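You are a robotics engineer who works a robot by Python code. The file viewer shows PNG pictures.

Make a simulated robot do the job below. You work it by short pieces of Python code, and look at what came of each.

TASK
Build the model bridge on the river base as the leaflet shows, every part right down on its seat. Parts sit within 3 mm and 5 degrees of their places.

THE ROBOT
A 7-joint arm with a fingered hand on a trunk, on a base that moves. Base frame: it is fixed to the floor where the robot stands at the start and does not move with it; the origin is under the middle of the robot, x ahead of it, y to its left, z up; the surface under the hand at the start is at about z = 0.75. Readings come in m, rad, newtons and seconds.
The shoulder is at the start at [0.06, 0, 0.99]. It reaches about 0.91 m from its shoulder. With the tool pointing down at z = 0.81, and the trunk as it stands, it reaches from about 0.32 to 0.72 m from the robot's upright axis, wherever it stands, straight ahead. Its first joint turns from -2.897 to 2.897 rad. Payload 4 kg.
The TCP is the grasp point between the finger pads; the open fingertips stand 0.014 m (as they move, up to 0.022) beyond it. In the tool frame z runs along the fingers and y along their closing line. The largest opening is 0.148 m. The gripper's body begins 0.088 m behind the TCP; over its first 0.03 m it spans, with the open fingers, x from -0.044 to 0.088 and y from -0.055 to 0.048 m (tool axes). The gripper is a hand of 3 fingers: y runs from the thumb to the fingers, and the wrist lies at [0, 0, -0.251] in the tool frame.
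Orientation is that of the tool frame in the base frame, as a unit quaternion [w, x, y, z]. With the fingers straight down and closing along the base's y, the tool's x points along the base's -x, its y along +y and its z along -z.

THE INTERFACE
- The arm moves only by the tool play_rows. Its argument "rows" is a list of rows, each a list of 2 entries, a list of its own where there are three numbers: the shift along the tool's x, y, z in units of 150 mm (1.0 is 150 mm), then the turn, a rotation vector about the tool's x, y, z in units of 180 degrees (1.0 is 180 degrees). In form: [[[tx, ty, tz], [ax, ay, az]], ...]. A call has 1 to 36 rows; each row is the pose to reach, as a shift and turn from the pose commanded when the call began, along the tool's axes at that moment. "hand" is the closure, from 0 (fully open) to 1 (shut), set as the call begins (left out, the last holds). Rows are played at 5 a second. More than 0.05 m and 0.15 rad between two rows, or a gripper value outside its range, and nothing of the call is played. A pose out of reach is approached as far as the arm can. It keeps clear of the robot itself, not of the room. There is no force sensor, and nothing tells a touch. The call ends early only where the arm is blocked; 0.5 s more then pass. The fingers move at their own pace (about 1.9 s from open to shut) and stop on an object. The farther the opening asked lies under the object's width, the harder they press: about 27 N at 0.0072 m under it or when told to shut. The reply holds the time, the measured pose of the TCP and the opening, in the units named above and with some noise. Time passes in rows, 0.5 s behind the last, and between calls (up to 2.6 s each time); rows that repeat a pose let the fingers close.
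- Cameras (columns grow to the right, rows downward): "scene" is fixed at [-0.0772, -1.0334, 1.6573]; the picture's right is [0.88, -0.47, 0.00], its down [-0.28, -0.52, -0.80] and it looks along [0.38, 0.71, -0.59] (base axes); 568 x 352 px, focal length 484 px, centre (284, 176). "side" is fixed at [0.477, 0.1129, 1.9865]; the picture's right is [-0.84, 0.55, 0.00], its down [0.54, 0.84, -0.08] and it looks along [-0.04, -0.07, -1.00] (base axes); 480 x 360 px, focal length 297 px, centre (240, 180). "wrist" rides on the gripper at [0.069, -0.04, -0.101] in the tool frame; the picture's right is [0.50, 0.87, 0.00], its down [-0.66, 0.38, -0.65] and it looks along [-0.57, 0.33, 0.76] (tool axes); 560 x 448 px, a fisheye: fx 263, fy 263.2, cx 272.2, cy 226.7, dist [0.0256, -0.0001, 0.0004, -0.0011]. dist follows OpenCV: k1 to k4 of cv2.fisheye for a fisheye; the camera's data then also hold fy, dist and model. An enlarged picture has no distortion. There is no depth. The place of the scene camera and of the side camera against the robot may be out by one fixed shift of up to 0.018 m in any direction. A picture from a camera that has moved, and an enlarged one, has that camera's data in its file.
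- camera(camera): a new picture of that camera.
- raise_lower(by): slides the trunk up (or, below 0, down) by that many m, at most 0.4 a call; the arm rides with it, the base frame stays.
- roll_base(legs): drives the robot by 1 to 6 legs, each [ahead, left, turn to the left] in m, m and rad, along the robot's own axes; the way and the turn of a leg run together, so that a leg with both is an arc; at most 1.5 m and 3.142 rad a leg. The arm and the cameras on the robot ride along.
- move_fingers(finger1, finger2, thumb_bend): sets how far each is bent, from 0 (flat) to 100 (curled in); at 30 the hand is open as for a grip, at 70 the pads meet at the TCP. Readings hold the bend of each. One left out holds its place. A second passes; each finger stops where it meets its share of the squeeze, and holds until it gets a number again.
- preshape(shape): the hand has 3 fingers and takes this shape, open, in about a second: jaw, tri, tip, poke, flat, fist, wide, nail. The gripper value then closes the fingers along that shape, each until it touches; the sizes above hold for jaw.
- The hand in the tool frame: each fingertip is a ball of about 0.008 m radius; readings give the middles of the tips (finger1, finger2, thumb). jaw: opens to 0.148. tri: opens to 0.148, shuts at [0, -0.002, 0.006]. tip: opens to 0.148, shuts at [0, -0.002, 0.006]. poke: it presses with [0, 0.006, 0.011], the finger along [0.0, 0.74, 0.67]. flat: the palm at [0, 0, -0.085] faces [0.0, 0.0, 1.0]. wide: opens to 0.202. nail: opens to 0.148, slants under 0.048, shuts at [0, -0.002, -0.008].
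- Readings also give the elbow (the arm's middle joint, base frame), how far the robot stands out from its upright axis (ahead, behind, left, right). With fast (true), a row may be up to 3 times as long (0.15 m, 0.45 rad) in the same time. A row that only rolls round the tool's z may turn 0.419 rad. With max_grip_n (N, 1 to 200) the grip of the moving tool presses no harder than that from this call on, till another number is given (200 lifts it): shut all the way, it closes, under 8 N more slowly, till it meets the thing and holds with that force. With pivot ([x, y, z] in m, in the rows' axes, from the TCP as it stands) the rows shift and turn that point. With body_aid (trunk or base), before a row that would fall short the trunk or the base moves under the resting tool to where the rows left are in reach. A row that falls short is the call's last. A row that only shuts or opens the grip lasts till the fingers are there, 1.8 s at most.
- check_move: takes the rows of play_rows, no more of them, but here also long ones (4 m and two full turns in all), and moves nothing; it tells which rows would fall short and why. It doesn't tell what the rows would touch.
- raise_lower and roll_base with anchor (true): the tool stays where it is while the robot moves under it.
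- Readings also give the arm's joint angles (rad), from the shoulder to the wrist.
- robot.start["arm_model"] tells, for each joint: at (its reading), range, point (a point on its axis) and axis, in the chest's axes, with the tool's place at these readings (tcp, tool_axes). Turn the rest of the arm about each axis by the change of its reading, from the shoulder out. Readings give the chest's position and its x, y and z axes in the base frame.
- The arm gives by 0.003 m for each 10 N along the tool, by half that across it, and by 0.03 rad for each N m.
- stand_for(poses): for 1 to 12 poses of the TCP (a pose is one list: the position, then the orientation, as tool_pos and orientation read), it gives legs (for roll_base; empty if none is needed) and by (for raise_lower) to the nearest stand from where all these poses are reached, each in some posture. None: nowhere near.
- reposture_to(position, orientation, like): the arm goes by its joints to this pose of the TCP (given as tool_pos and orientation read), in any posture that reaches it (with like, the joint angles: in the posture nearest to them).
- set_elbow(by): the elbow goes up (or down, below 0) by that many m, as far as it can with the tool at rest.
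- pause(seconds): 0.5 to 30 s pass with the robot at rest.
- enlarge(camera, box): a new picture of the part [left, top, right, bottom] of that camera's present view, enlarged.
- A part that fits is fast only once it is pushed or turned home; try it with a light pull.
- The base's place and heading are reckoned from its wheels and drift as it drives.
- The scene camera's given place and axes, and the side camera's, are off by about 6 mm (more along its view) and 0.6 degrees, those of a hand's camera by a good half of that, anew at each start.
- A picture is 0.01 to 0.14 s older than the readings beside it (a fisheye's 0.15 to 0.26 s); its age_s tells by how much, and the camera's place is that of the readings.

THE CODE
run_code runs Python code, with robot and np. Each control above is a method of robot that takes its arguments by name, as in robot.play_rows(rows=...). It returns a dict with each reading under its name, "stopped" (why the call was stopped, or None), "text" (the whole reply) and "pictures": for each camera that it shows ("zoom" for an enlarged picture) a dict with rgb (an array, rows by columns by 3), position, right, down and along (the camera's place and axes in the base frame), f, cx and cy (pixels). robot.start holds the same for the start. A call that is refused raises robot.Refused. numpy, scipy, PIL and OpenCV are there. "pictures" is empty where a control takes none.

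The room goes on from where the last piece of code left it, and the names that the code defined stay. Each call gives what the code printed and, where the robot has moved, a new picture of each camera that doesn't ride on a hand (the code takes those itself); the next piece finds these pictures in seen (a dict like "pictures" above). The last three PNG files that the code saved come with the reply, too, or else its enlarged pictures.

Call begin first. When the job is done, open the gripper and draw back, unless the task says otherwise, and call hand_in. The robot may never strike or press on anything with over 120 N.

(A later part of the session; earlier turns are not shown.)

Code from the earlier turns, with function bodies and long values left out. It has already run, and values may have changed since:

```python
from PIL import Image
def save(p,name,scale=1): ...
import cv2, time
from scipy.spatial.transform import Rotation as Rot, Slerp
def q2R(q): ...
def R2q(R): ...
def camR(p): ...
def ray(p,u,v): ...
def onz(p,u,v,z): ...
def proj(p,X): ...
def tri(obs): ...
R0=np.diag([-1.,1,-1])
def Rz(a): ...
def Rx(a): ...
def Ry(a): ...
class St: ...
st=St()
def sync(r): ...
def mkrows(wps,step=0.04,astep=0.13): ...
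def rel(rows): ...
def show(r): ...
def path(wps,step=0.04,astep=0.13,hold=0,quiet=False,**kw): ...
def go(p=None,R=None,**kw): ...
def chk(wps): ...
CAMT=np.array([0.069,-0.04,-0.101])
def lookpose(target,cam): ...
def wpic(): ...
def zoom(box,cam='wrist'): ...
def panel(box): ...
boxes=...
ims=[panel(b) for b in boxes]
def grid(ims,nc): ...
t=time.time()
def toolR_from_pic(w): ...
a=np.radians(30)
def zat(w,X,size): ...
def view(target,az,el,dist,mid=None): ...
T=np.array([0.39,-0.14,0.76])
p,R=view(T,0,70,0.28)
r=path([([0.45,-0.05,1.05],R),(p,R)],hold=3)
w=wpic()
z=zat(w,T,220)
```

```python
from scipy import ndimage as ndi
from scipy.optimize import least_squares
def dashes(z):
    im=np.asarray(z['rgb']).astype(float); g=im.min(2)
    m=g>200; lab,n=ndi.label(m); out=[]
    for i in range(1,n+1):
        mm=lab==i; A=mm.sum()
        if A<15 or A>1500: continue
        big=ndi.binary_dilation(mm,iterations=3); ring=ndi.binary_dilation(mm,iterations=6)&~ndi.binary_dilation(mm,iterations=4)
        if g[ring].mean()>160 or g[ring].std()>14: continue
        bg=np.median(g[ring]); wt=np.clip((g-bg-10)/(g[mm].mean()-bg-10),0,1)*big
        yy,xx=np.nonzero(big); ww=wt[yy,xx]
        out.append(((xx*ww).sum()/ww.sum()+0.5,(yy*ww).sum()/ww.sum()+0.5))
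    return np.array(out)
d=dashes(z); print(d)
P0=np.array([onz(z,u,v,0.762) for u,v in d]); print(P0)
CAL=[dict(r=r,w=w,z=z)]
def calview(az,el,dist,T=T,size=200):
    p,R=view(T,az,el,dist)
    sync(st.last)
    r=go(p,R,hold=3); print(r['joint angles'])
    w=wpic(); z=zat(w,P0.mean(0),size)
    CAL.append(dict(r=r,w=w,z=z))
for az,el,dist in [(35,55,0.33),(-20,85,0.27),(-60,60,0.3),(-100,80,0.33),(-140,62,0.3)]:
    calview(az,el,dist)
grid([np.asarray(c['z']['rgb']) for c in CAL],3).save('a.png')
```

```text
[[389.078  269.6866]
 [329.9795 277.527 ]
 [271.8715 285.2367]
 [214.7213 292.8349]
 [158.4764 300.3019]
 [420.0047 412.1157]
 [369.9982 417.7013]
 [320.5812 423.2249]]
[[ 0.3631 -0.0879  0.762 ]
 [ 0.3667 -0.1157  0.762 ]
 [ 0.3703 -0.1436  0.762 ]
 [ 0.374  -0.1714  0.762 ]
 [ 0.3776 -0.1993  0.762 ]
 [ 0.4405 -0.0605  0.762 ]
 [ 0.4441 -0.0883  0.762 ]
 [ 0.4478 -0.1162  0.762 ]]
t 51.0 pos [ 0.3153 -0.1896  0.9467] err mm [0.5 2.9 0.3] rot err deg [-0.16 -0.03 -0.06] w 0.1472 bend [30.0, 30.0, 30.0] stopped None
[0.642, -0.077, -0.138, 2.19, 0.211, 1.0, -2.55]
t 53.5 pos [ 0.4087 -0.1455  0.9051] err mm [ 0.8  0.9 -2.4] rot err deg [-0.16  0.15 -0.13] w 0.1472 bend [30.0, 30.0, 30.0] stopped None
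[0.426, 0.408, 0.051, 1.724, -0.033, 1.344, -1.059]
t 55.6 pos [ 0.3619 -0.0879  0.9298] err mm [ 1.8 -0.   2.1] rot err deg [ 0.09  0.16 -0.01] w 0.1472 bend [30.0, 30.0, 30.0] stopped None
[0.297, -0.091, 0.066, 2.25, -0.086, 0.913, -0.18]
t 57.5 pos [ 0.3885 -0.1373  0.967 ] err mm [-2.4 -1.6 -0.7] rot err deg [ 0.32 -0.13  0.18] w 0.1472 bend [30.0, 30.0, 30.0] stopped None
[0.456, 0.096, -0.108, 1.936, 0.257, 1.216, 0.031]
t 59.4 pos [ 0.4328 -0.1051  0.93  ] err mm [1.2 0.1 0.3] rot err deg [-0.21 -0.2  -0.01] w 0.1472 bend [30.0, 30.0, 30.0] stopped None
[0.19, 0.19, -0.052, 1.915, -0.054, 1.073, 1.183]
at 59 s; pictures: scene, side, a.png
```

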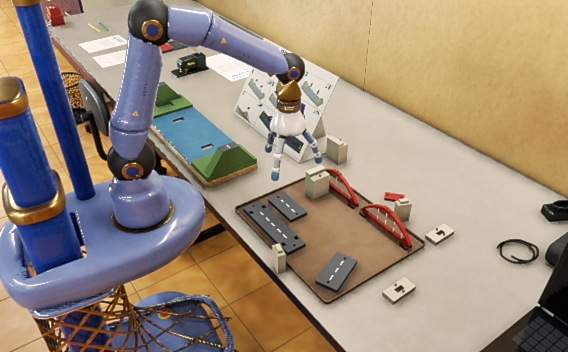

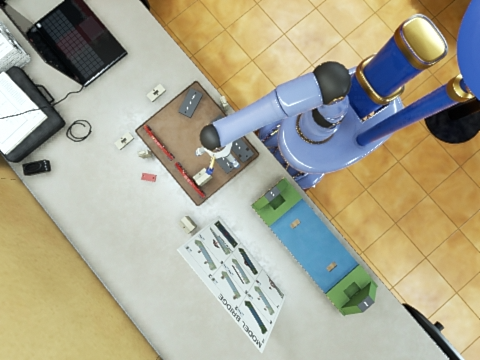

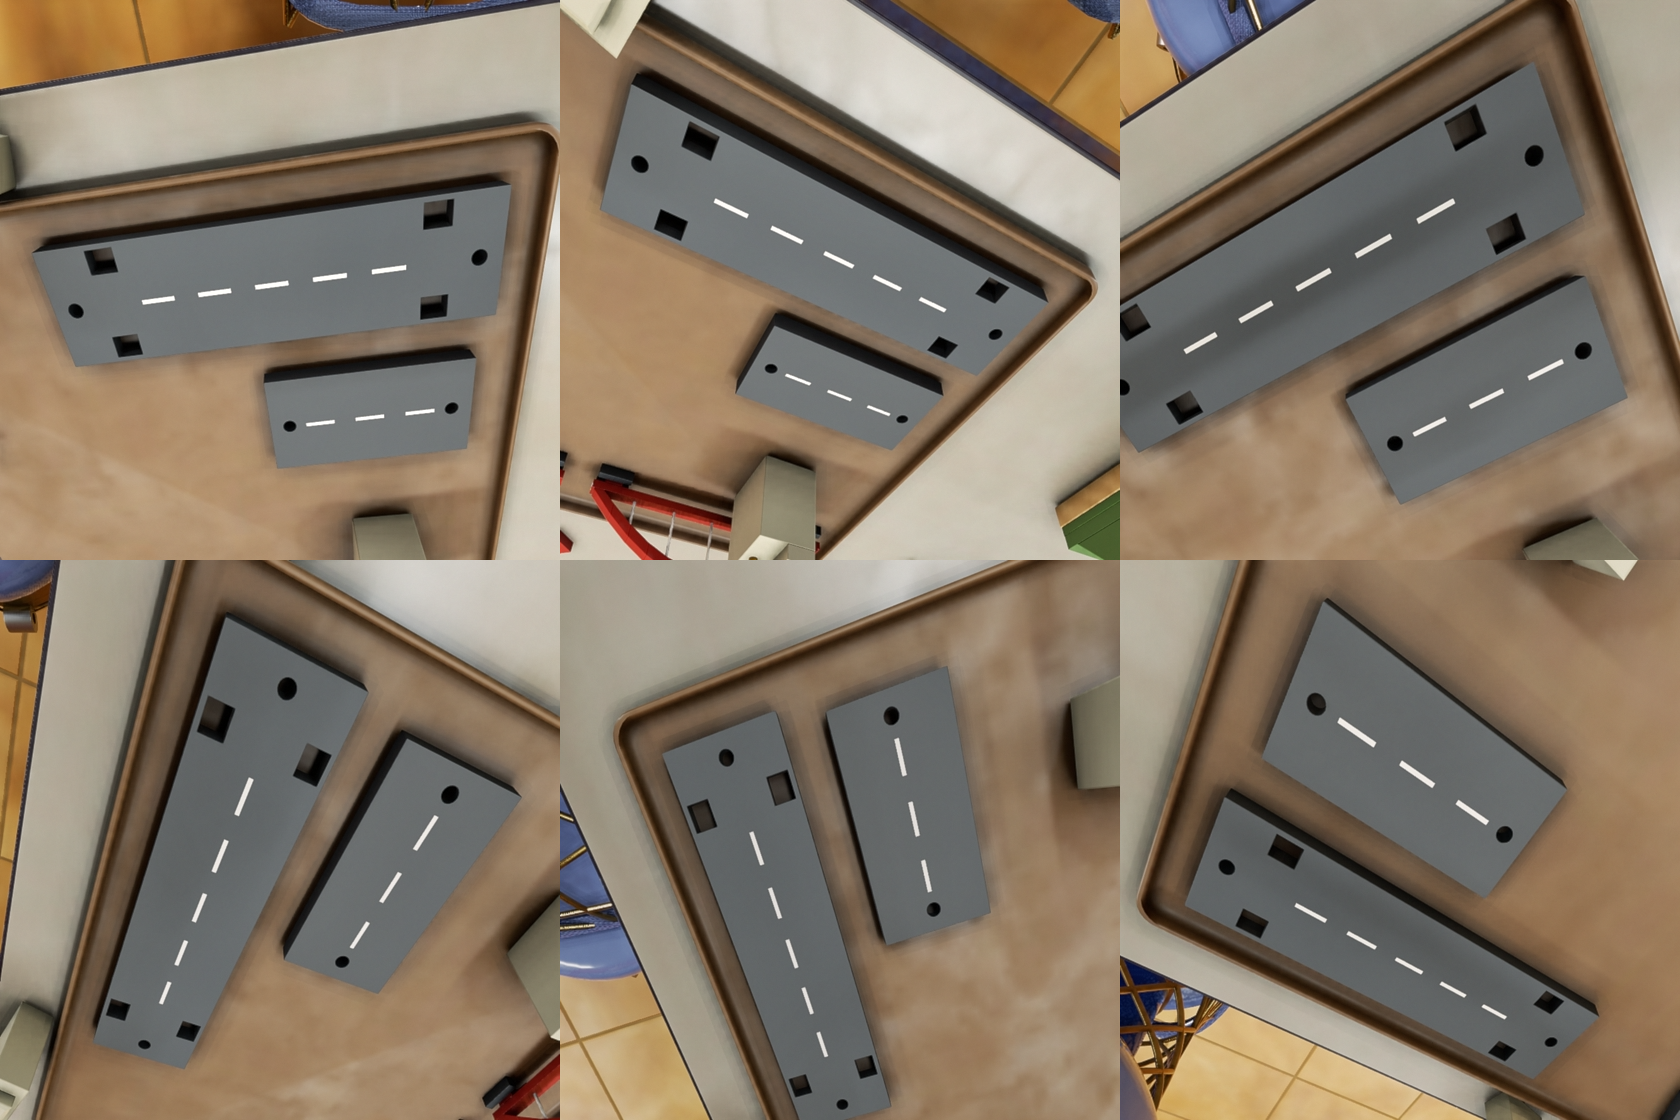

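```python
for az,el,dist in [(-180,55,0.32),(-215,70,0.27),(-170,88,0.25),(-120,48,0.34),(-80,70,0.24),(-30,50,0.33),(10,80,0.36),(50,72,0.26)]:
    calview(az,el,dist)
for c in CAL:
    Rr=q2R(c['r']['orientation']); print((np.array(c['w']['position'])-np.array(c['r']['tool_pos']))@Rr, np.array(c['w']['along'])@Rr, np.array(c['w']['right'])@Rr)
obs=[]
for k,c in enumerate(CAL):
    d=dashes(c['z']); pr=proj(c['z'],P0)
    for j in range(8):
        e=np.linalg.norm(d-pr[j],axis=1); i=e.argmin()
        if e[i]<22: obs.append((k,j,d[i]))
print(len(obs))
def corr(z,x):
    z=dict(z); Rc=camR(z); z['position']=np.array(z['position'])+Rc@x[:3]; Rn=Rc@Rot.from_rotvec(x[3:6]).as_matrix()
    z['right'],z['down'],z['along']=Rn.T; return z
def res(x):
    P=x[6:30].reshape(8,3); cs=[corr(c['z'],x[:6]) for c in CAL]
    return np.concatenate([proj(cs[k],P[j])[0]-uv for k,j,uv in obs])
s=least_squares(res,np.r_[np.zeros(6),P0.ravel()],x_scale=0.001)
print(s.x[:3]*1000,np.degrees(s.x[3:6])); print(s.x[6:].reshape(8,3)); e=s.fun.reshape(-1,2); print(np.sqrt((e**2).mean()))
for k in range(len(CAL)): print(k,np.round(np.mean([e[i] for i,o in enumerate(obs) if o[0]==k],0),2),np.round(np.std([e[i] for i,o in enumerate(obs) if o[0]==k],0),2),CAL[k]['z']['f'])
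```

```text
t 61.3 pos [ 0.4747 -0.1405  0.938 ] err mm [-1.3 -0.4 -0.2] rot err deg [0.17 0.25 0.04] w 0.1472 bend [30.0, 30.0, 30.0] stopped None
[0.168, 0.435, -0.173, 1.553, 0.012, 1.346, 1.759]
t 63.2 pos [ 0.4072 -0.1507  0.9085] err mm [1.  0.8 1.1] rot err deg [ 0.02 -0.3  -0.15] w 0.1472 bend [30.0, 30.0, 30.0] stopped None
[0.126, 0.127, -0.297, 2.079, 0.035, 0.867, 2.265]
t 65.3 pos [ 0.3622 -0.1453  0.8859] err mm [-0.9 -0.4 -0.4] rot err deg [-0.25 -0.02 -0.11] w 0.1472 bend [30.0, 30.0, 30.0] stopped None
[0.218, -0.073, -0.424, 2.449, 0.489, 0.541, 0.883]
t 67.8 pos [ 0.4505 -0.0358  0.9412] err mm [ 0.2 -0.  -0.1] rot err deg [ 0.21 -0.    0.14] w 0.1472 bend [30.0, 30.0, 30.0] stopped None
[-0.122, 0.281, -0.059, 1.791, -0.255, 1.258, 1.208]
t 69.9 pos [ 0.3877 -0.1302  0.878 ] err mm [-0.8  0.4 -1.2] rot err deg [-0.17  0.12 -0.04] w 0.1472 bend [30.0, 30.0, 30.0] stopped None
[0.316, 0.175, -0.11, 2.119, 0.096, 0.89, -0.138]
t 72.2 pos [ 0.2966 -0.0858  0.9387] err mm [-0.3  0.3  1. ] rot err deg [-0.13 -0.03 -0.13] w 0.1472 bend [30.0, 30.0, 30.0] stopped None
[0.215, -0.454, -0.051, 2.541, -0.133, 0.787, -0.709]
t 74.3 pos [ 0.3837 -0.1417  0.9966] err mm [ 3.1 -0.2 -0.6] rot err deg [0.42 0.35 0.33] w 0.1472 bend [30.0, 30.0, 30.0] stopped None
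[0.127, 0.161, -0.23, 1.761, -0.086, 1.44, -1.566]
t 76.2 pos [ 0.3818 -0.149   0.9006] err mm [-0.6 -0.2  2.1] rot err deg [-0.12 -0.27 -0.16] w 0.1472 bend [30.0, 30.0, 30.0] stopped None
[0.199, 0.138, -0.182, 2.093, -0.091, 0.942, -2.243]
[ 0.0707 -0.0388 -0.1004] [-0.566   0.3274  0.7566] [ 0.5     0.866  -0.0007]
[ 0.0686 -0.0402 -0.0994] [-0.5682  0.3272  0.755 ] [0.5015 0.8652 0.0025]
[ 0.069  -0.0403 -0.1019] [-0.5658  0.327   0.7568] [0.5021 0.8648 0.0017]
[ 0.0689 -0.04   -0.1001] [-0.5638  0.3297  0.7573] [ 0.5019  0.8649 -0.0028]
[ 0.0692 -0.0402 -0.1002] [-0.5682  0.3265  0.7552] [ 0.4971  0.8676 -0.0011]
[ 0.0692 -0.0409 -0.101 ] [-0.5659  0.325   0.7578] [0.4989 0.8666 0.0011]
[ 0.0679 -0.0411 -0.1005] [-0.5656  0.328   0.7567] [ 0.5006  0.8657 -0.001 ]
[ 0.0687 -0.0398 -0.1002] [-0.5651  0.3271  0.7573] [0.5017 0.865  0.0006]
[ 0.0672 -0.0388 -0.1011] [-0.5663  0.3258  0.7571] [0.4997 0.8662 0.001 ]
[ 0.0686 -0.0423 -0.1017] [-0.5669  0.3284  0.7555] [0.5019 0.865  0.0007]
[ 0.0686 -0.0408 -0.1014] [-0.5639  0.3284  0.7578] [ 0.5007  0.8656 -0.0024]
[ 0.0682 -0.0402 -0.1001] [-0.5641  0.3299  0.7568] [ 0.504   0.8637 -0.0009]
[ 0.0706 -0.0403 -0.0997] [-0.569   0.3238  0.7559] [0.4979 0.8672 0.0033]
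[ 0.0705 -0.0389 -0.0994] [-0.5675  0.3277  0.7553] [0.5005 0.8657 0.0005]
95
[-5.4225 -2.3047 -5.225 ] [-0.2041  0.8099 -1.1623]
[[ 0.3584 -0.0915  0.7645]
 [ 0.3626 -0.1194  0.7645]
 [ 0.367  -0.1472  0.7646]
 [ 0.3712 -0.1749  0.7646]
 [ 0.3755 -0.2027  0.7646]
 [ 0.4352 -0.0624  0.7645]
 [ 0.4398 -0.0899  0.7639]
 [ 0.444  -0.1179  0.764 ]]
1.208171157733185
0 [0.07 0.75] [0.27 0.34] 527.3
1 [0.49 0.06] [0.17 0.34] 607.7
2 [1.11 0.29] [0.45 0.34] 594.6
3 [-2.55 -0.83] [0.54 0.2 ] 584.4
4 [-0.57 -0.84] [0.33 0.38] 576.5
5 [2.74 3.03] [0.25 0.3 ] 581.2
6 [-0.41 -0.88] [0.38 0.46] 586.7
7 [-0.41  0.41] [0.12 0.33] 598.8
8 [-0.03 -1.54] [0.06 0.07] 568.9
9 [-0.35 -0.1 ] [0.09 0.26] 583.5
10 [ 1.36 -1.15] [0.24 0.5 ] 570.6
11 [-0.37 -0.84] [0.58 0.41] 593.4
12 [0.83 0.26] [0.31 0.16] 604.5
13 [-1.42  0.01] [0.13 0.12] 618.3
at 76 s; pictures: scene, side, 096_zoom.png, 099_zoom.png, 102_zoom.png
```

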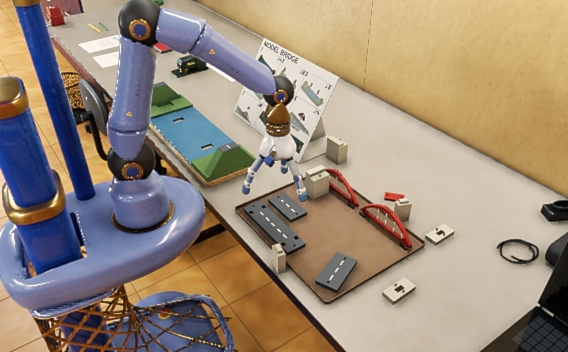

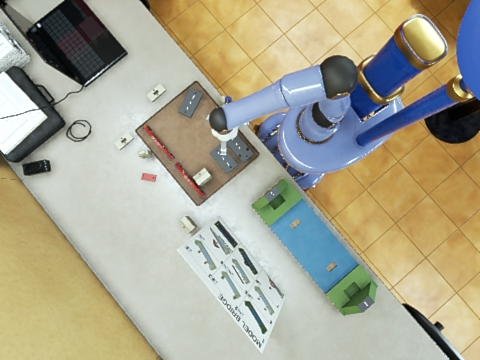

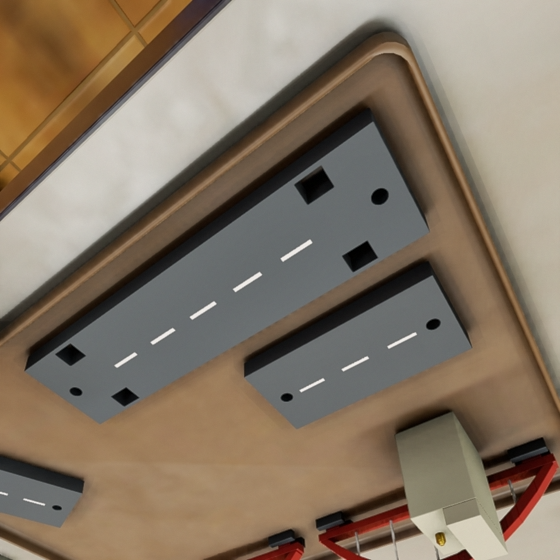

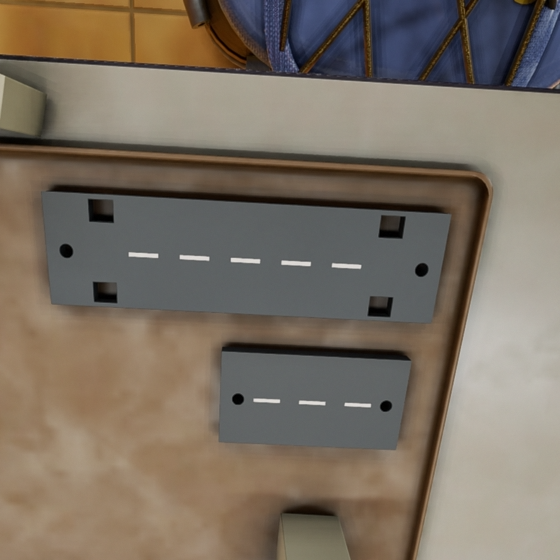

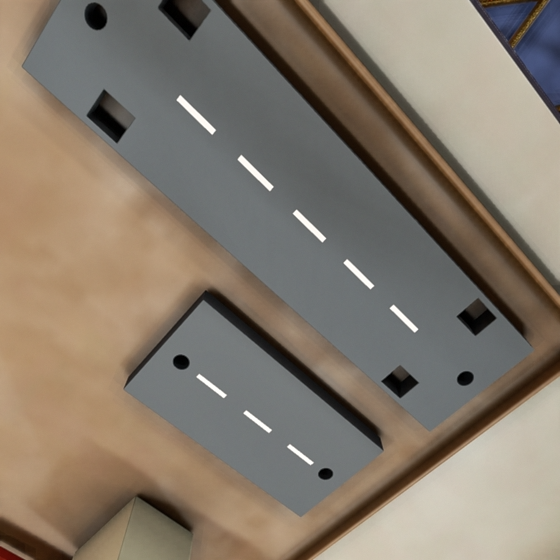

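```python
RC0=Rot.from_matrix([q2R(c['r']['orientation']).T@camR(c['w']) for c in CAL]).mean().as_matrix(); print(RC0)
tC0=np.mean([(np.array(c['w']['position'])-np.array(c['r']['tool_pos']))@q2R(c['r']['orientation']) for c in CAL],0); print(tC0)
# nominal: right=(sin30,cos30,0)
al=np.array([-0.5663*1,0.327,0.7566]); h_=np.hypot(al[0],al[1]); al=np.array([-h_*np.cos(np.pi/6),h_*0.5,al[2]]); al/=np.linalg.norm(al)
rt=np.array([0.5,np.cos(np.pi/6),0]); RC0=np.array([rt,np.cross(al,rt),al]).T; tC0=np.array([0.0691,-0.0399,-0.1006])
def orth(R): return Rot.from_matrix(R).as_matrix()
def toolfrompic(w):
    R=orth(camR(w))@RC0.T; return np.array(w['position'])-R@tC0,R
def fit_cal(mode):
    poses=[]
    for c in CAL:
        p1,R1=toolfrompic(c['w']); p2,R2=np.array(c['r']['tool_pos']),q2R(c['r']['orientation'])
        a={'cam':0,'read':1,'avg':0.5}[mode]
        poses.append((p1+a*(p2-p1),R1@Rot.from_rotvec(a*Rot.from_matrix(R1.T@R2).as_rotvec()).as_matrix()))
    def res(x):
        P=x[6:30].reshape(8,3); cs=[]
        for k,(c,(p,R)) in enumerate(zip(CAL,poses)):
            z=dict(c['z']); z['position']=p+R@(tC0+x[:3]); z['right'],z['down'],z['along']=(R@RC0@Rot.from_rotvec(x[3:6]).as_matrix()).T; cs.append(z)
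        return np.concatenate([proj(cs[k],P[j])[0]-uv for k,j,uv in obs])
    s=least_squares(res,np.r_[np.zeros(6),P0.ravel()],x_scale=0.001)
    print(mode,s.x[:3]*1000,np.degrees(s.x[3:6]),np.sqrt((s.fun**2).mean()),s.x[8:30:3].mean())
    return s
for m in ['cam','read','avg']: s=fit_cal(m)
for c in CAL:
    print(np.array(c['w']['position'])-np.array(c['z']['position']), c['z']['age_s'])
```

```text
[[ 0.5006 -0.6548 -0.5662]
 [ 0.8657  0.3788  0.3273]
 [ 0.0002 -0.654   0.7565]]
[ 0.069  -0.0402 -0.1005]
cam [ 1.8012 -7.2934 -2.5012] [-0.2083  0.8067 -1.1584] 1.2028494515896728 0.7644164129547599
read [ 4.7261 -3.9996 -4.8194] [-0.1768 -0.3543 -0.2161] 1.3095422776144283 0.7647662910998461
avg [ 2.3596 -4.9784 -1.3904] [-0.1782  0.2094 -0.6997] 0.972955528873575 0.7645406413022998
[0. 0. 0.] 0.232
[0. 0. 0.] 0.248
[0. 0. 0.] 0.239
[0. 0. 0.] 0.231
[0. 0. 0.] 0.224
[0. 0. 0.] 0.217
[0. 0. 0.] 0.243
[0. 0. 0.] 0.236
[0. 0. 0.] 0.228
[0. 0. 0.] 0.219
[0. 0. 0.] 0.244
[0. 0. 0.] 0.236
[0. 0. 0.] 0.228
[0. 0. 0.] 0.221
at 76 s; pictures: none, as the robot has not moved
```

```python
T2=P0.mean(0)
def calview2(az,el,dist,size,off=(0,0,0)):
    p,R=view(T2+np.array(off),az,el,dist)
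    tips=p+np.array([[0.071,0.041,0.014],[-0.071,0.041,0.014],[0,-0.082,0.014]])@R.T
    assert tips[:,2].min()>0.795,tips
    sync(st.last)
    r=go(p,R,hold=3,quiet=True)
    w=wpic(); z=zat(w,T2,size)
    CAL.append(dict(r=r,w=w,z=z)); print(az,el,dist,r['stopped'],np.round(tips[:,2].min(),3),r['joint angles'])
for a in [(30,66,0.55,110),(-10,72,0.5,110),(-60,66,0.56,110),(-110,72,0.52,110),(-160,66,0.55,110),(-200,70,0.48,120),(-185,66,0.21,260),(-170,70,0.19,280),(-90,66,0.19,280),(-10,66,0.19,280),(10,70,0.2,280)]:
    calview2(*a)
go([0.40,-0.12,0.95])
def getobs():
    obs=[]
    for k,c in enumerate(CAL):
        if 'd' not in c: c['d']=dashes(c['z'])
        d=c['d']; pr=proj(corr(c['z'],np.array([-5.4e-3,-2.3e-3,-5.2e-3,-0.0036,0.014,-0.02])),s.x[6:30].reshape(8,3))
        for j in range(8):
            e=np.linalg.norm(d-pr[j],axis=1); i=e.argmin()
            if e[i]<22 and d[i].min()>25 and d[i].max()<535: obs.append((k,j,d[i]))
    return obs
obs=getobs(); print(len(obs))
for m in ['cam','read','avg']: s=fit_cal(m)
```

```text
30 66 0.55 None 1.149 [0.321, -0.197, -0.328, 1.6, -0.065, 1.726, -2.224]
-10 72 0.5 None 1.106 [0.298, -0.166, -0.07, 1.693, -0.031, 1.721, -1.244]
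-60 66 0.56 None 1.159 [0.3, -0.255, 0.232, 1.618, 0.056, 1.766, -0.063]
-110 72 0.52 None 1.125 [0.387, 0.042, 0.223, 1.415, 0.099, 1.669, 0.719]
-160 66 0.55 None 1.149 [0.22, 0.478, 0.133, 0.754, -0.066, 1.913, 1.62]
-200 70 0.48 None 1.087 [0.379, 0.223, 0.038, 1.318, -0.009, 1.529, 2.1]
-185 66 0.21 None 0.839 [0.374, 0.225, 0.033, 2.136, -0.009, 0.778, 1.852]
-170 70 0.19 None 0.815 [0.454, 0.206, 0.073, 2.243, 0.038, 0.632, 1.499]
-90 66 0.19 None 0.821 [0.648, 0.272, 0.323, 2.168, -0.127, 0.719, 0.29]
-10 66 0.19 None 0.821 [0.885, 0.314, 0.606, 2.164, -0.265, 0.737, -0.976]
10 70 0.2 None 0.824 [0.895, 0.346, 0.667, 2.098, -0.319, 0.857, -1.253]
t 100.2 pos [ 0.3996 -0.1192  0.9497] err mm [-0.4  0.8 -0.3] rot err deg [-0.06 -0.31  0.06] w 0.1472 bend [30.0, 30.0, 30.0] stopped None
197
cam [ 2.8747 -3.5353 -2.6346] [ 0.0601 -0.3745  0.1088] 1.4646333743607924 0.763634945661245
read [ 2.0101 -4.1715 -1.3631] [-0.1408  0.2285 -1.2398] 1.4153567865643315 0.7651514613929997
avg [ 2.3653 -3.8075 -1.7663] [-0.0407 -0.0748 -0.5586] 1.120538271040019 0.7643754430304781
at 100 s; pictures: scene, side, 130_zoom.png, 133_zoom.png, 136_zoom.png
```

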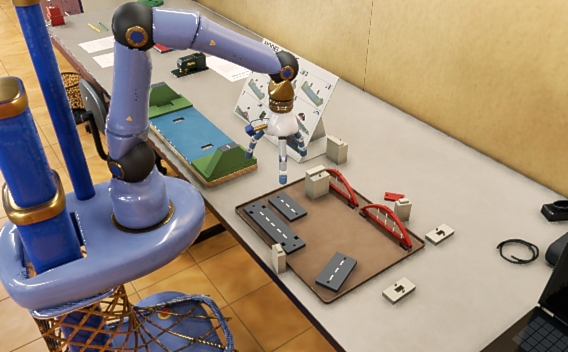

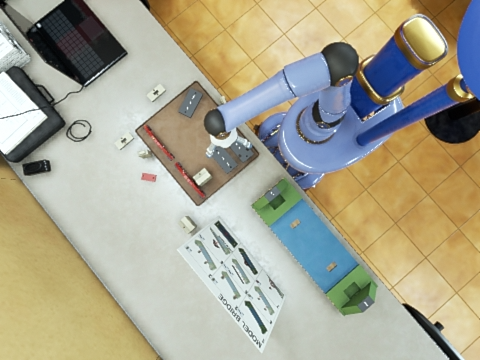

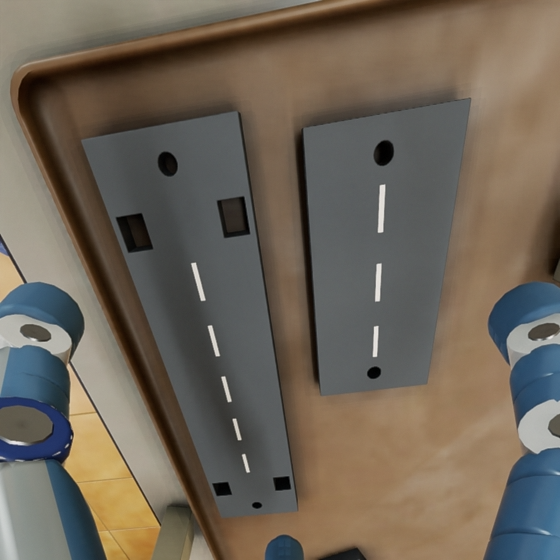

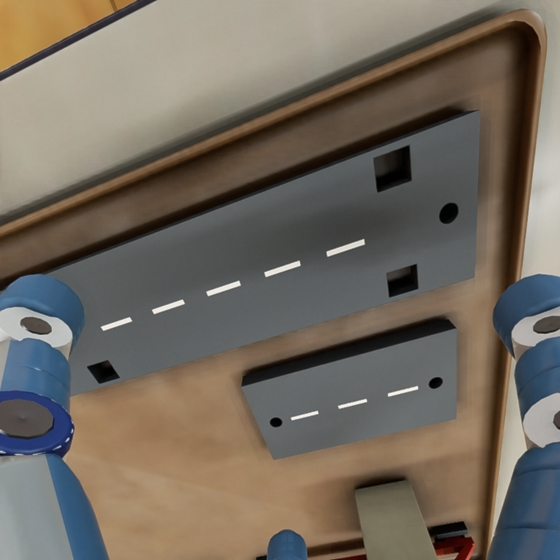

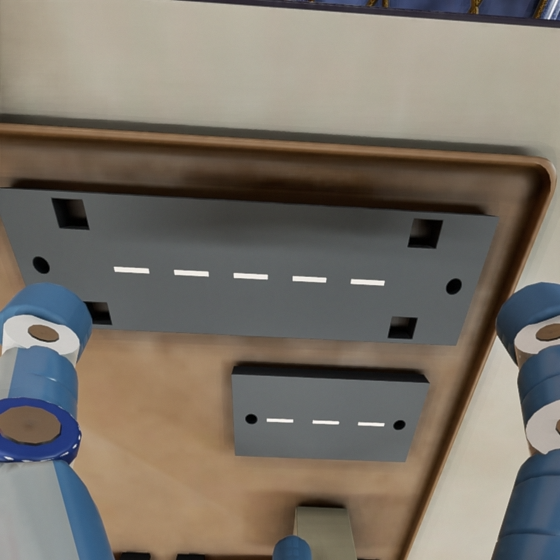

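```python
def calview3(p,R,size=200):
    sync(st.last); r=go(p,R,hold=3,quiet=True)
    w=wpic(); z=zat(w,T2,size); CAL.append(dict(r=r,w=w,z=z)); print(r['stopped'],np.round(proj(w,T2)[0]),r['joint angles'])
Rv=Rz(-30)@R0
for p in [(0.36,-0.30,1.0),(0.36,0.03,1.0),(0.52,-0.13,1.0),(0.30,-0.13,1.0),(0.5,0.0,0.98),(0.5,-0.28,0.98)]: calview3(p,Rv)
Rv=Rz(-120)@R0
for p in [(0.55,-0.2,1.0),(0.3,-0.2,1.0),(0.40,0.03,1.0),(0.4,-0.3,1.0)]: calview3(p,Rv)
obs=getobs(); print(len(obs))
def avgpose(w,r):
    p1,R1=toolfrompic(w); p2,R2=np.array(r['tool_pos']),q2R(r['orientation'])
    return (p1+p2)/2,R1@Rot.from_rotvec(0.5*Rot.from_matrix(R1.T@R2).as_rotvec()).as_matrix()
poses=[avgpose(c['w'],c['r']) for c in CAL]; N=len(CAL)
by=[[ (j,uv) for k,j,uv in obs if k==kk] for kk in range(N)]
def res2(x):
    P=x[6:30].reshape(8,3); out=[]; D=x[32:].reshape(N,6)
    for k,(c,(p,R)) in enumerate(zip(CAL,poses)):
        if not by[k]: continue
        p=p+D[k,:3]; R=R@Rot.from_rotvec(D[k,3:]).as_matrix()
        z=dict(c['z']); z['position']=p+R@(tC0+x[:3]); z['right'],z['down'],z['along']=(R@RC0@Rot.from_rotvec(x[3:6]).as_matrix()).T
        z['f']=z['f']*(1+x[30])
        out.append(((proj(z,P[[j for j,_ in by[k]]])-np.array([u for _,u in by[k]]))/0.15).ravel())
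    out+= [(D[:,:3]/0.0005).ravel(),(D[:,3:]/0.001).ravel(),x[:3]/0.004,x[3:6]/0.007,x[30:32]/0.005]
    return np.concatenate(out)
s2=least_squares(res2,np.r_[s.x,0,0,np.zeros(6*N)],x_scale=0.001)
cov=np.linalg.inv(s2.jac.T@s2.jac); sd=np.sqrt(np.diag(cov))
print(s2.x[:3]*1000,np.degrees(s2.x[3:6]),s2.x[30]); print(sd[:3]*1000,np.degrees(sd[3:6]),sd[30])
D=s2.x[32:].reshape(N,6); print(D.std(0)*1000, np.sqrt((s2.fun[:2*len(obs)]**2).mean())*0.15); print(s2.x[6:30].reshape(8,3), np.linalg.norm(np.diff(s2.x[6:30].reshape(8,3),axis=0),axis=1))
```

```text
None [397. 133.] [1.253, 0.243, 0.564, 1.663, -0.138, 1.278, -1.707]
None [163. 131.] [0.991, -0.286, 0.913, 2.07, 0.236, 1.257, -1.218]
None [281.   2.] [0.876, 0.489, 0.867, 1.438, -0.374, 1.386, -1.044]
None [276. 166.] [1.381, -0.339, 0.698, 2.157, 0.23, 1.255, -1.834]
None [161.  27.] [0.822, 0.445, 1.103, 1.655, -0.41, 1.297, -0.696]
None [407.  34.] [1.114, 0.684, 0.942, 1.265, -0.538, 1.452, -1.269]
None [150.  49.] [0.754, 0.607, 0.628, 1.169, -0.344, 1.468, 0.347]
None [353.  42.] [1.262, -0.133, 0.522, 2.04, 0.068, 1.215, -0.25]
None [272. 199.] [1.107, -0.086, 1.145, 1.957, 0.08, 1.223, 0.538]
None [273. -40.] [1.307, 0.38, 0.775, 1.543, -0.267, 1.335, 0.014]
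263
[ 2.3038 -3.9837 -2.2452] [-0.0324 -0.2512  0.2095] -0.0012676081013097448
[0.181  0.1777 0.6589] [0.0238 0.0378 0.0435] 0.0006861231291010932
[0.409  0.4763 0.4462 0.6204 0.4565 1.1087] 0.04673725912736043
[[ 0.3599 -0.091   0.7646]
 [ 0.3634 -0.1188  0.7646]
 [ 0.3668 -0.1467  0.7646]
 [ 0.3703 -0.1745  0.7645]
 [ 0.3738 -0.2024  0.7645]
 [ 0.4373 -0.0642  0.7646]
 [ 0.4408 -0.092   0.7646]
 [ 0.4443 -0.1198  0.7646]] [0.0281 0.0281 0.0281 0.0281 0.1521 0.028  0.028 ]
at 122 s; pictures: scene, side, 162_zoom.png, 165_zoom.png, 168_zoom.png
```

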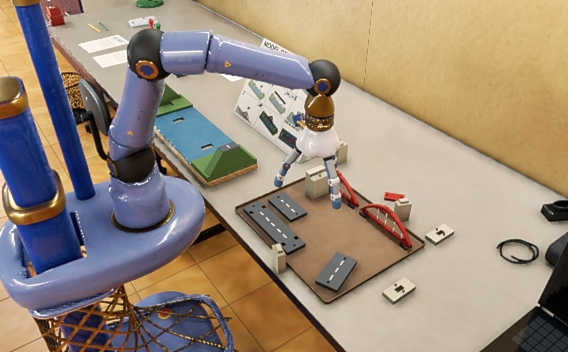

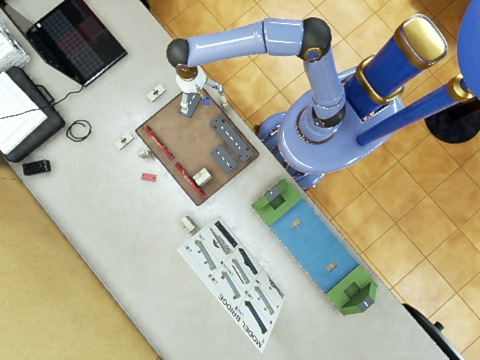

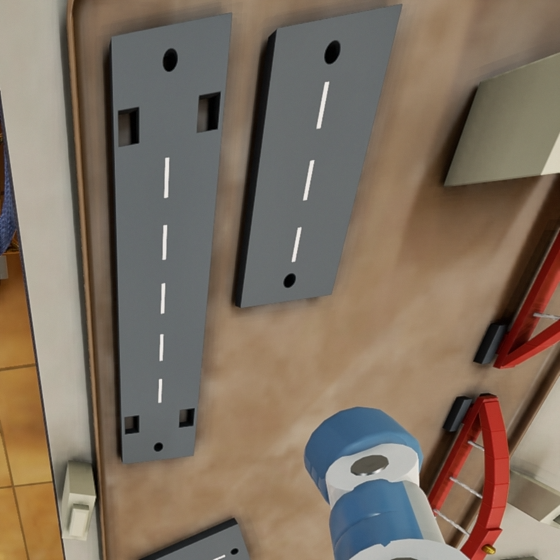

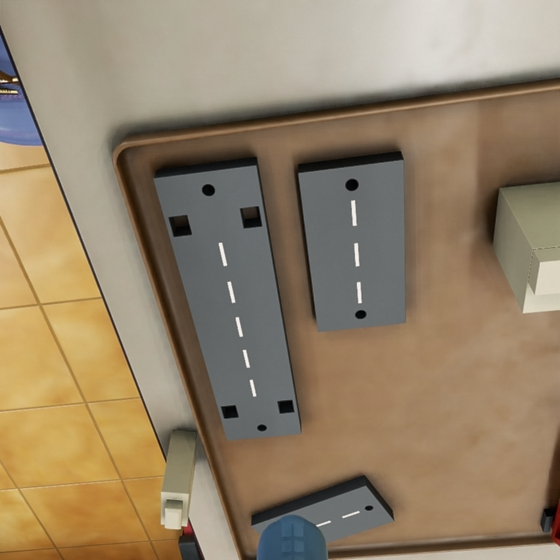

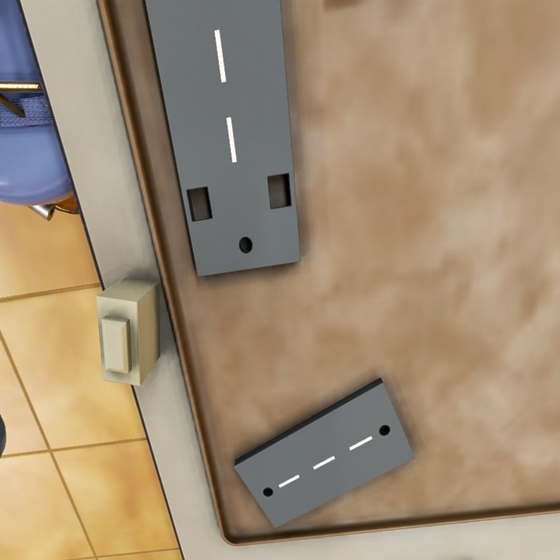

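```python
tC=tC0+s2.x[:3]; RC=RC0@Rot.from_rotvec(s2.x[3:6]).as_matrix()
def setcam(z,p,R):
    z=dict(z); z['tp'],z['tR']=p,R; z['position']=p+R@tC; z['right'],z['down'],z['along']=(R@RC).T; return z
VID=[0]
def snap():
    w=wpic(); p,R=avgpose(w,st.last); w=setcam(w,p,R); VID[0]+=1; w['vid']=VID[0]; st.w=w; return w
def zs(X,size,w=None):
    w=w or st.w
    z=setcam(zat(w,X,size),w['tp'],w['tR']); z['vid']=w['vid']; return z
TIPS=np.array([[0.071,0.041,0.014],[-0.071,0.041,0.014],[0,-0.082,0.014]])
def look(T,az,el,dist,zmin=0.86,**kw):
    p,R=view(T,az,el,dist)
    tips=p+TIPS@R.T; assert tips[:,2].min()>zmin,tips
    sync(st.last); r=go(p,R,hold=3,quiet=True,**kw)
    print('look',az,el,dist,np.round(p,3),r['stopped'],r['joint angles'])
    return snap()
def G(zl,nc=3,name='a.png'): grid([np.asarray(z['rgb']) for z in zl],nc).save(name)
r=robot.reposture_to(position=[0.42,-0.2,1.02],orientation=R2q(Rz(-30)@R0),like=[0.45,0.1,0,1.7,0,1.3,-1.5]); sync(r); print(r['joint angles'])
LOC=dict(abB=np.array([0.555,-0.055,0.79]),arch1=np.array([0.63,-0.08,0.785]),arch2=np.array([0.65,-0.29,0.785]),pierA=np.array([0.29,-0.285,0.785]),abA=np.array([0.69,0.07,0.785]),pierB=np.array([0.715,-0.28,0.785]),red=np.array([0.735,-0.19,0.755]),capA=np.array([0.52,-0.475,0.76]),capB=np.array([0.742,-0.368,0.76]),deckB=np.array([0.42,-0.36,0.76]))
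ZZ={k:[] for k in LOC}
for T,az,el,d in [((0.6,-0.06,0.78),0,55,0.27),((0.6,-0.06,0.78),-60,60,0.27),((0.6,-0.06,0.78),50,55,0.27)]:
    w=look(T,az,el,d)
    for k,sz in [('abB',120),('arch1',200),('abA',100)]: ZZ[k].append(zs(LOC[k],sz))
G(ZZ['abB']+ZZ['abA'],3,'a.png'); G(ZZ['arch1'],3,'b.png')
```

```text
[0.527, 0.161, 0.021, 1.663, 0.0, 1.318, -1.555]
look 0 55 0.27 [ 0.543 -0.06   0.917] None [0.255, 0.325, 0.145, 1.778, -0.033, 0.853, -1.147]
look -60 60 0.27 [ 0.578 -0.021  0.922] None [-0.086, 0.506, -0.113, 1.487, -0.038, 1.096, 0.003]
look 50 55 0.27 [ 0.563 -0.104  0.917] None [0.539, 0.492, 0.346, 1.557, 0.01, 1.03, -2.166]
at 133 s; pictures: scene, side, a.png, b.png
```

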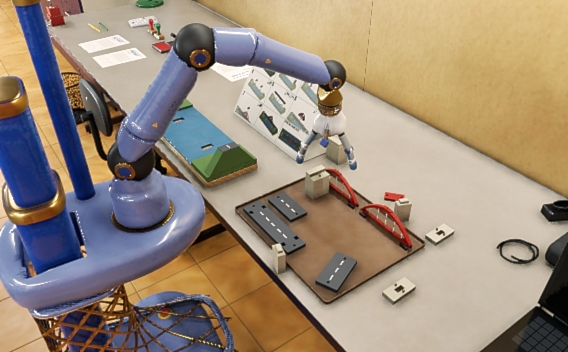

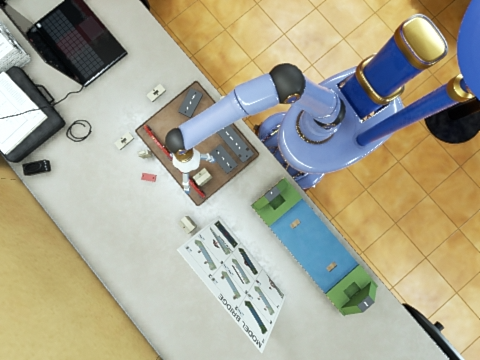

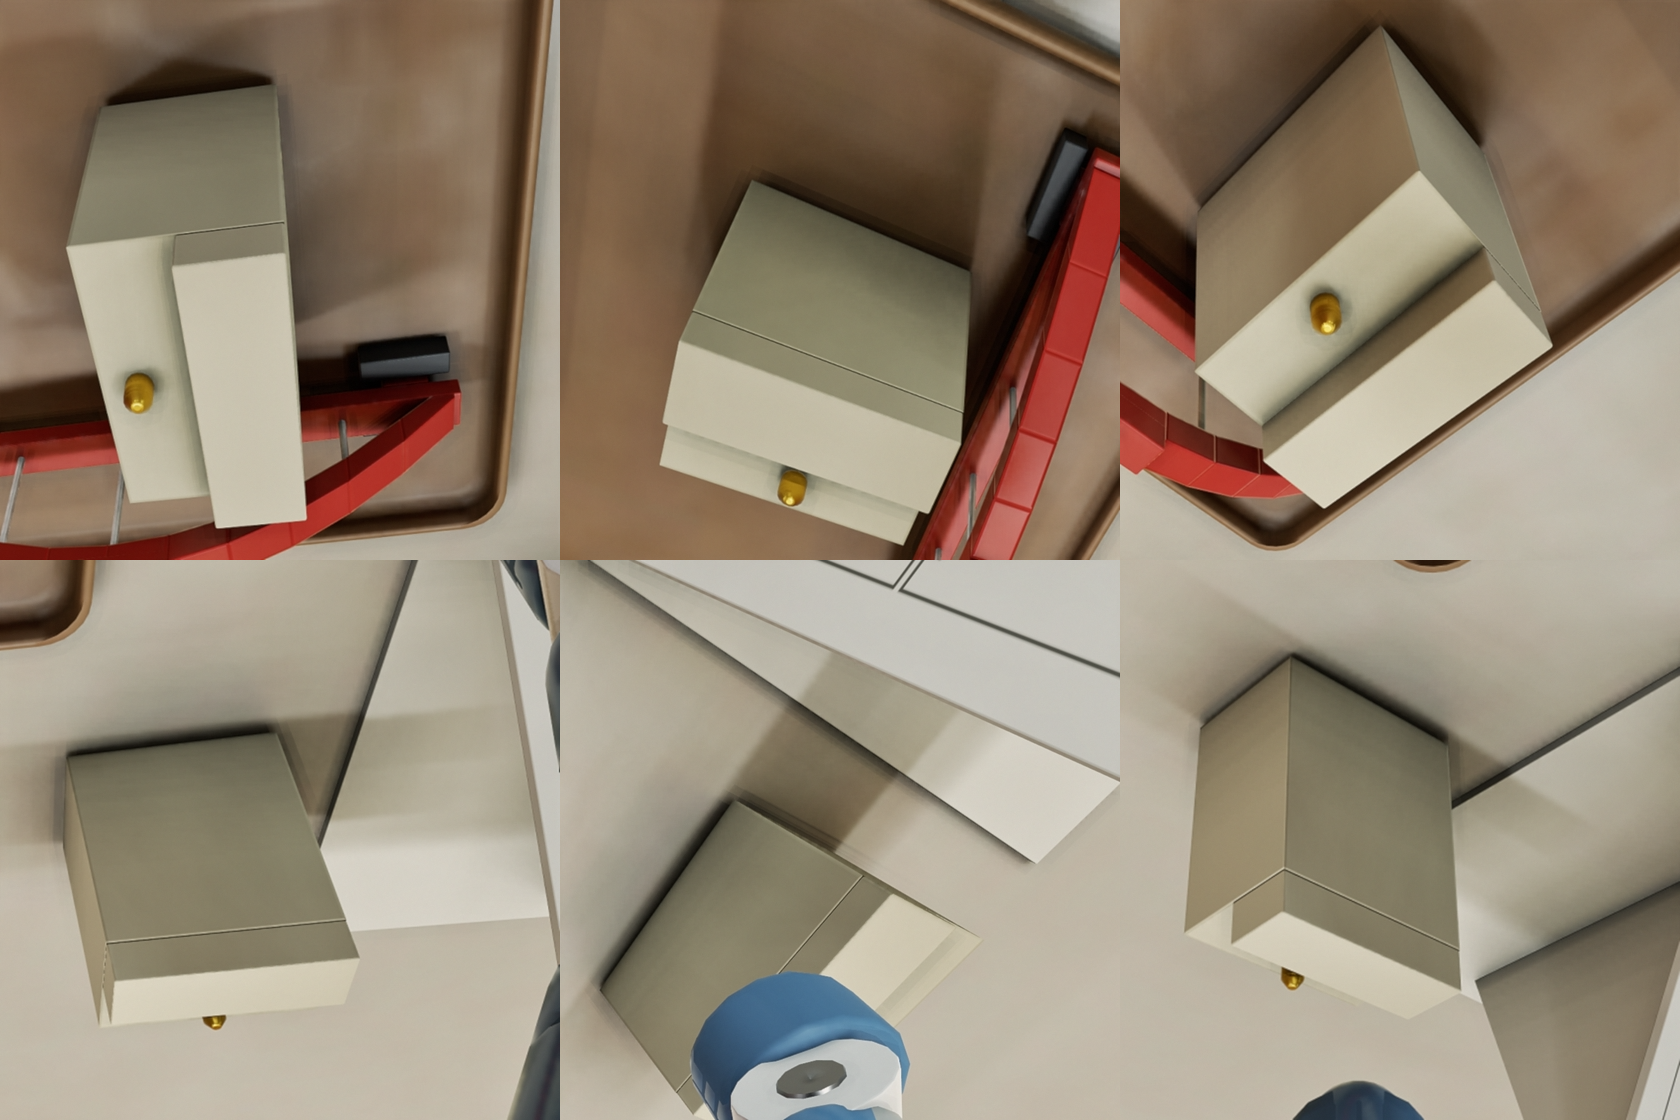

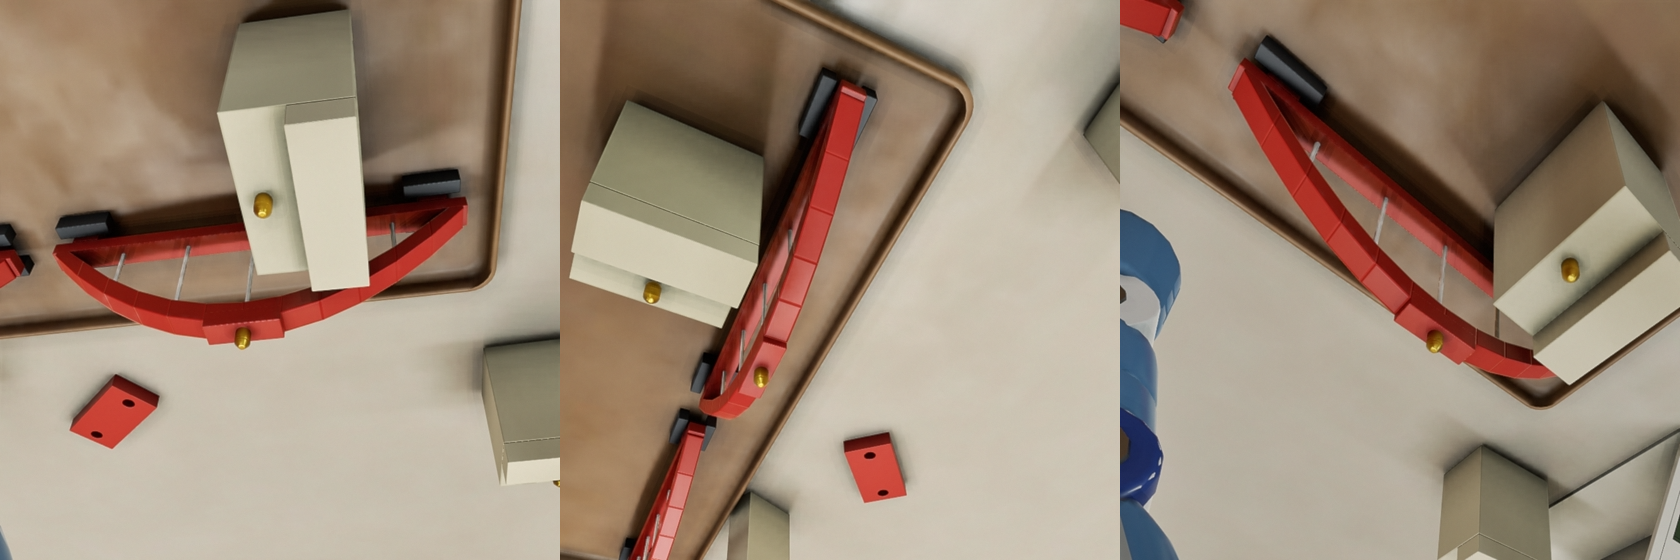

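```python
def T3(zl,pts,name=''):
    X,e=tri([(z,*p) for z,p in zip(zl,pts) if p is not None]); print(name,X,np.round(np.array(e)*1000,2)); return X
Z=ZZ['abB']
a=T3(Z,[(68,247),None,(300,171)],'shelf fn');b=T3(Z,[(130,502),(345,545),(77,370)],'shelf ff')
c=T3(Z,[(283,253),(120,343),(432,345)],'wall bn');d=T3(Z,[(306,519),(401,444),(205,508)],'wall bf');e=T3(Z,[(173,265),(104,422),(373,280)],'wall fn')
f=T3(Z,[(273,86),(192,180),None],'bot bn');g=T3(Z,[(104,107),None,(262,27)],'bot fn'); pin=T3(Z,[(138,404),(231,498),(207,324)],'pin tip')
print(np.linalg.norm(a-b),np.linalg.norm(c-d),np.linalg.norm(c-e),np.linalg.norm(f-g))
for T,az,el,dd in [((0.66,-0.29,0.77),-20,55,0.27),((0.66,-0.29,0.77),-80,55,0.27),((0.64,-0.29,0.77),30,55,0.27)]:
    w=look(T,az,el,dd)
    for k,sz in [('arch2',220),('pierB',90),('capB',90),('red',80)]: ZZ[k].append(zs(LOC[k],sz))
G(ZZ['pierB']+ZZ['capB'],3,'a.png'); G(ZZ['arch2']+ZZ['red'],3,'b.png')
```

```text
shelf fn [ 0.525  -0.0935  0.8225] [0.05 0.05]
shelf ff [ 0.5831 -0.0874  0.8215] [0.45 0.72 0.76]
wall bn [ 0.5213 -0.0545  0.8338] [0.3  0.45 0.38]
wall bf [ 0.5786 -0.0479  0.8337] [0.38 0.36 0.38]
wall fn [ 0.5235 -0.0736  0.8333] [0.31 0.38 0.29]
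bot bn [ 0.5216 -0.0547  0.7543] [0.24 0.24]
bot fn [ 0.5251 -0.0927  0.7555] [0.09 0.09]
pin tip [ 0.5535 -0.0827  0.8284] [0.28 0.42 0.45]
0.05841473152912475 0.05760896392620465 0.019237281548831715 0.03826048963410801
look -20 55 0.27 [ 0.606 -0.27   0.907] None [0.456, 0.703, -0.019, 1.203, 0.037, 1.051, -1.176]
look -80 55 0.27 [ 0.65  -0.234  0.907] None [0.182, 0.892, -0.298, 0.874, 0.07, 1.29, -0.03]
look 30 55 0.27 [ 0.59  -0.319  0.907] None [0.724, 0.852, 0.239, 0.949, -0.007, 1.267, -2.14]
at 141 s; pictures: scene, side, a.png, b.png
```

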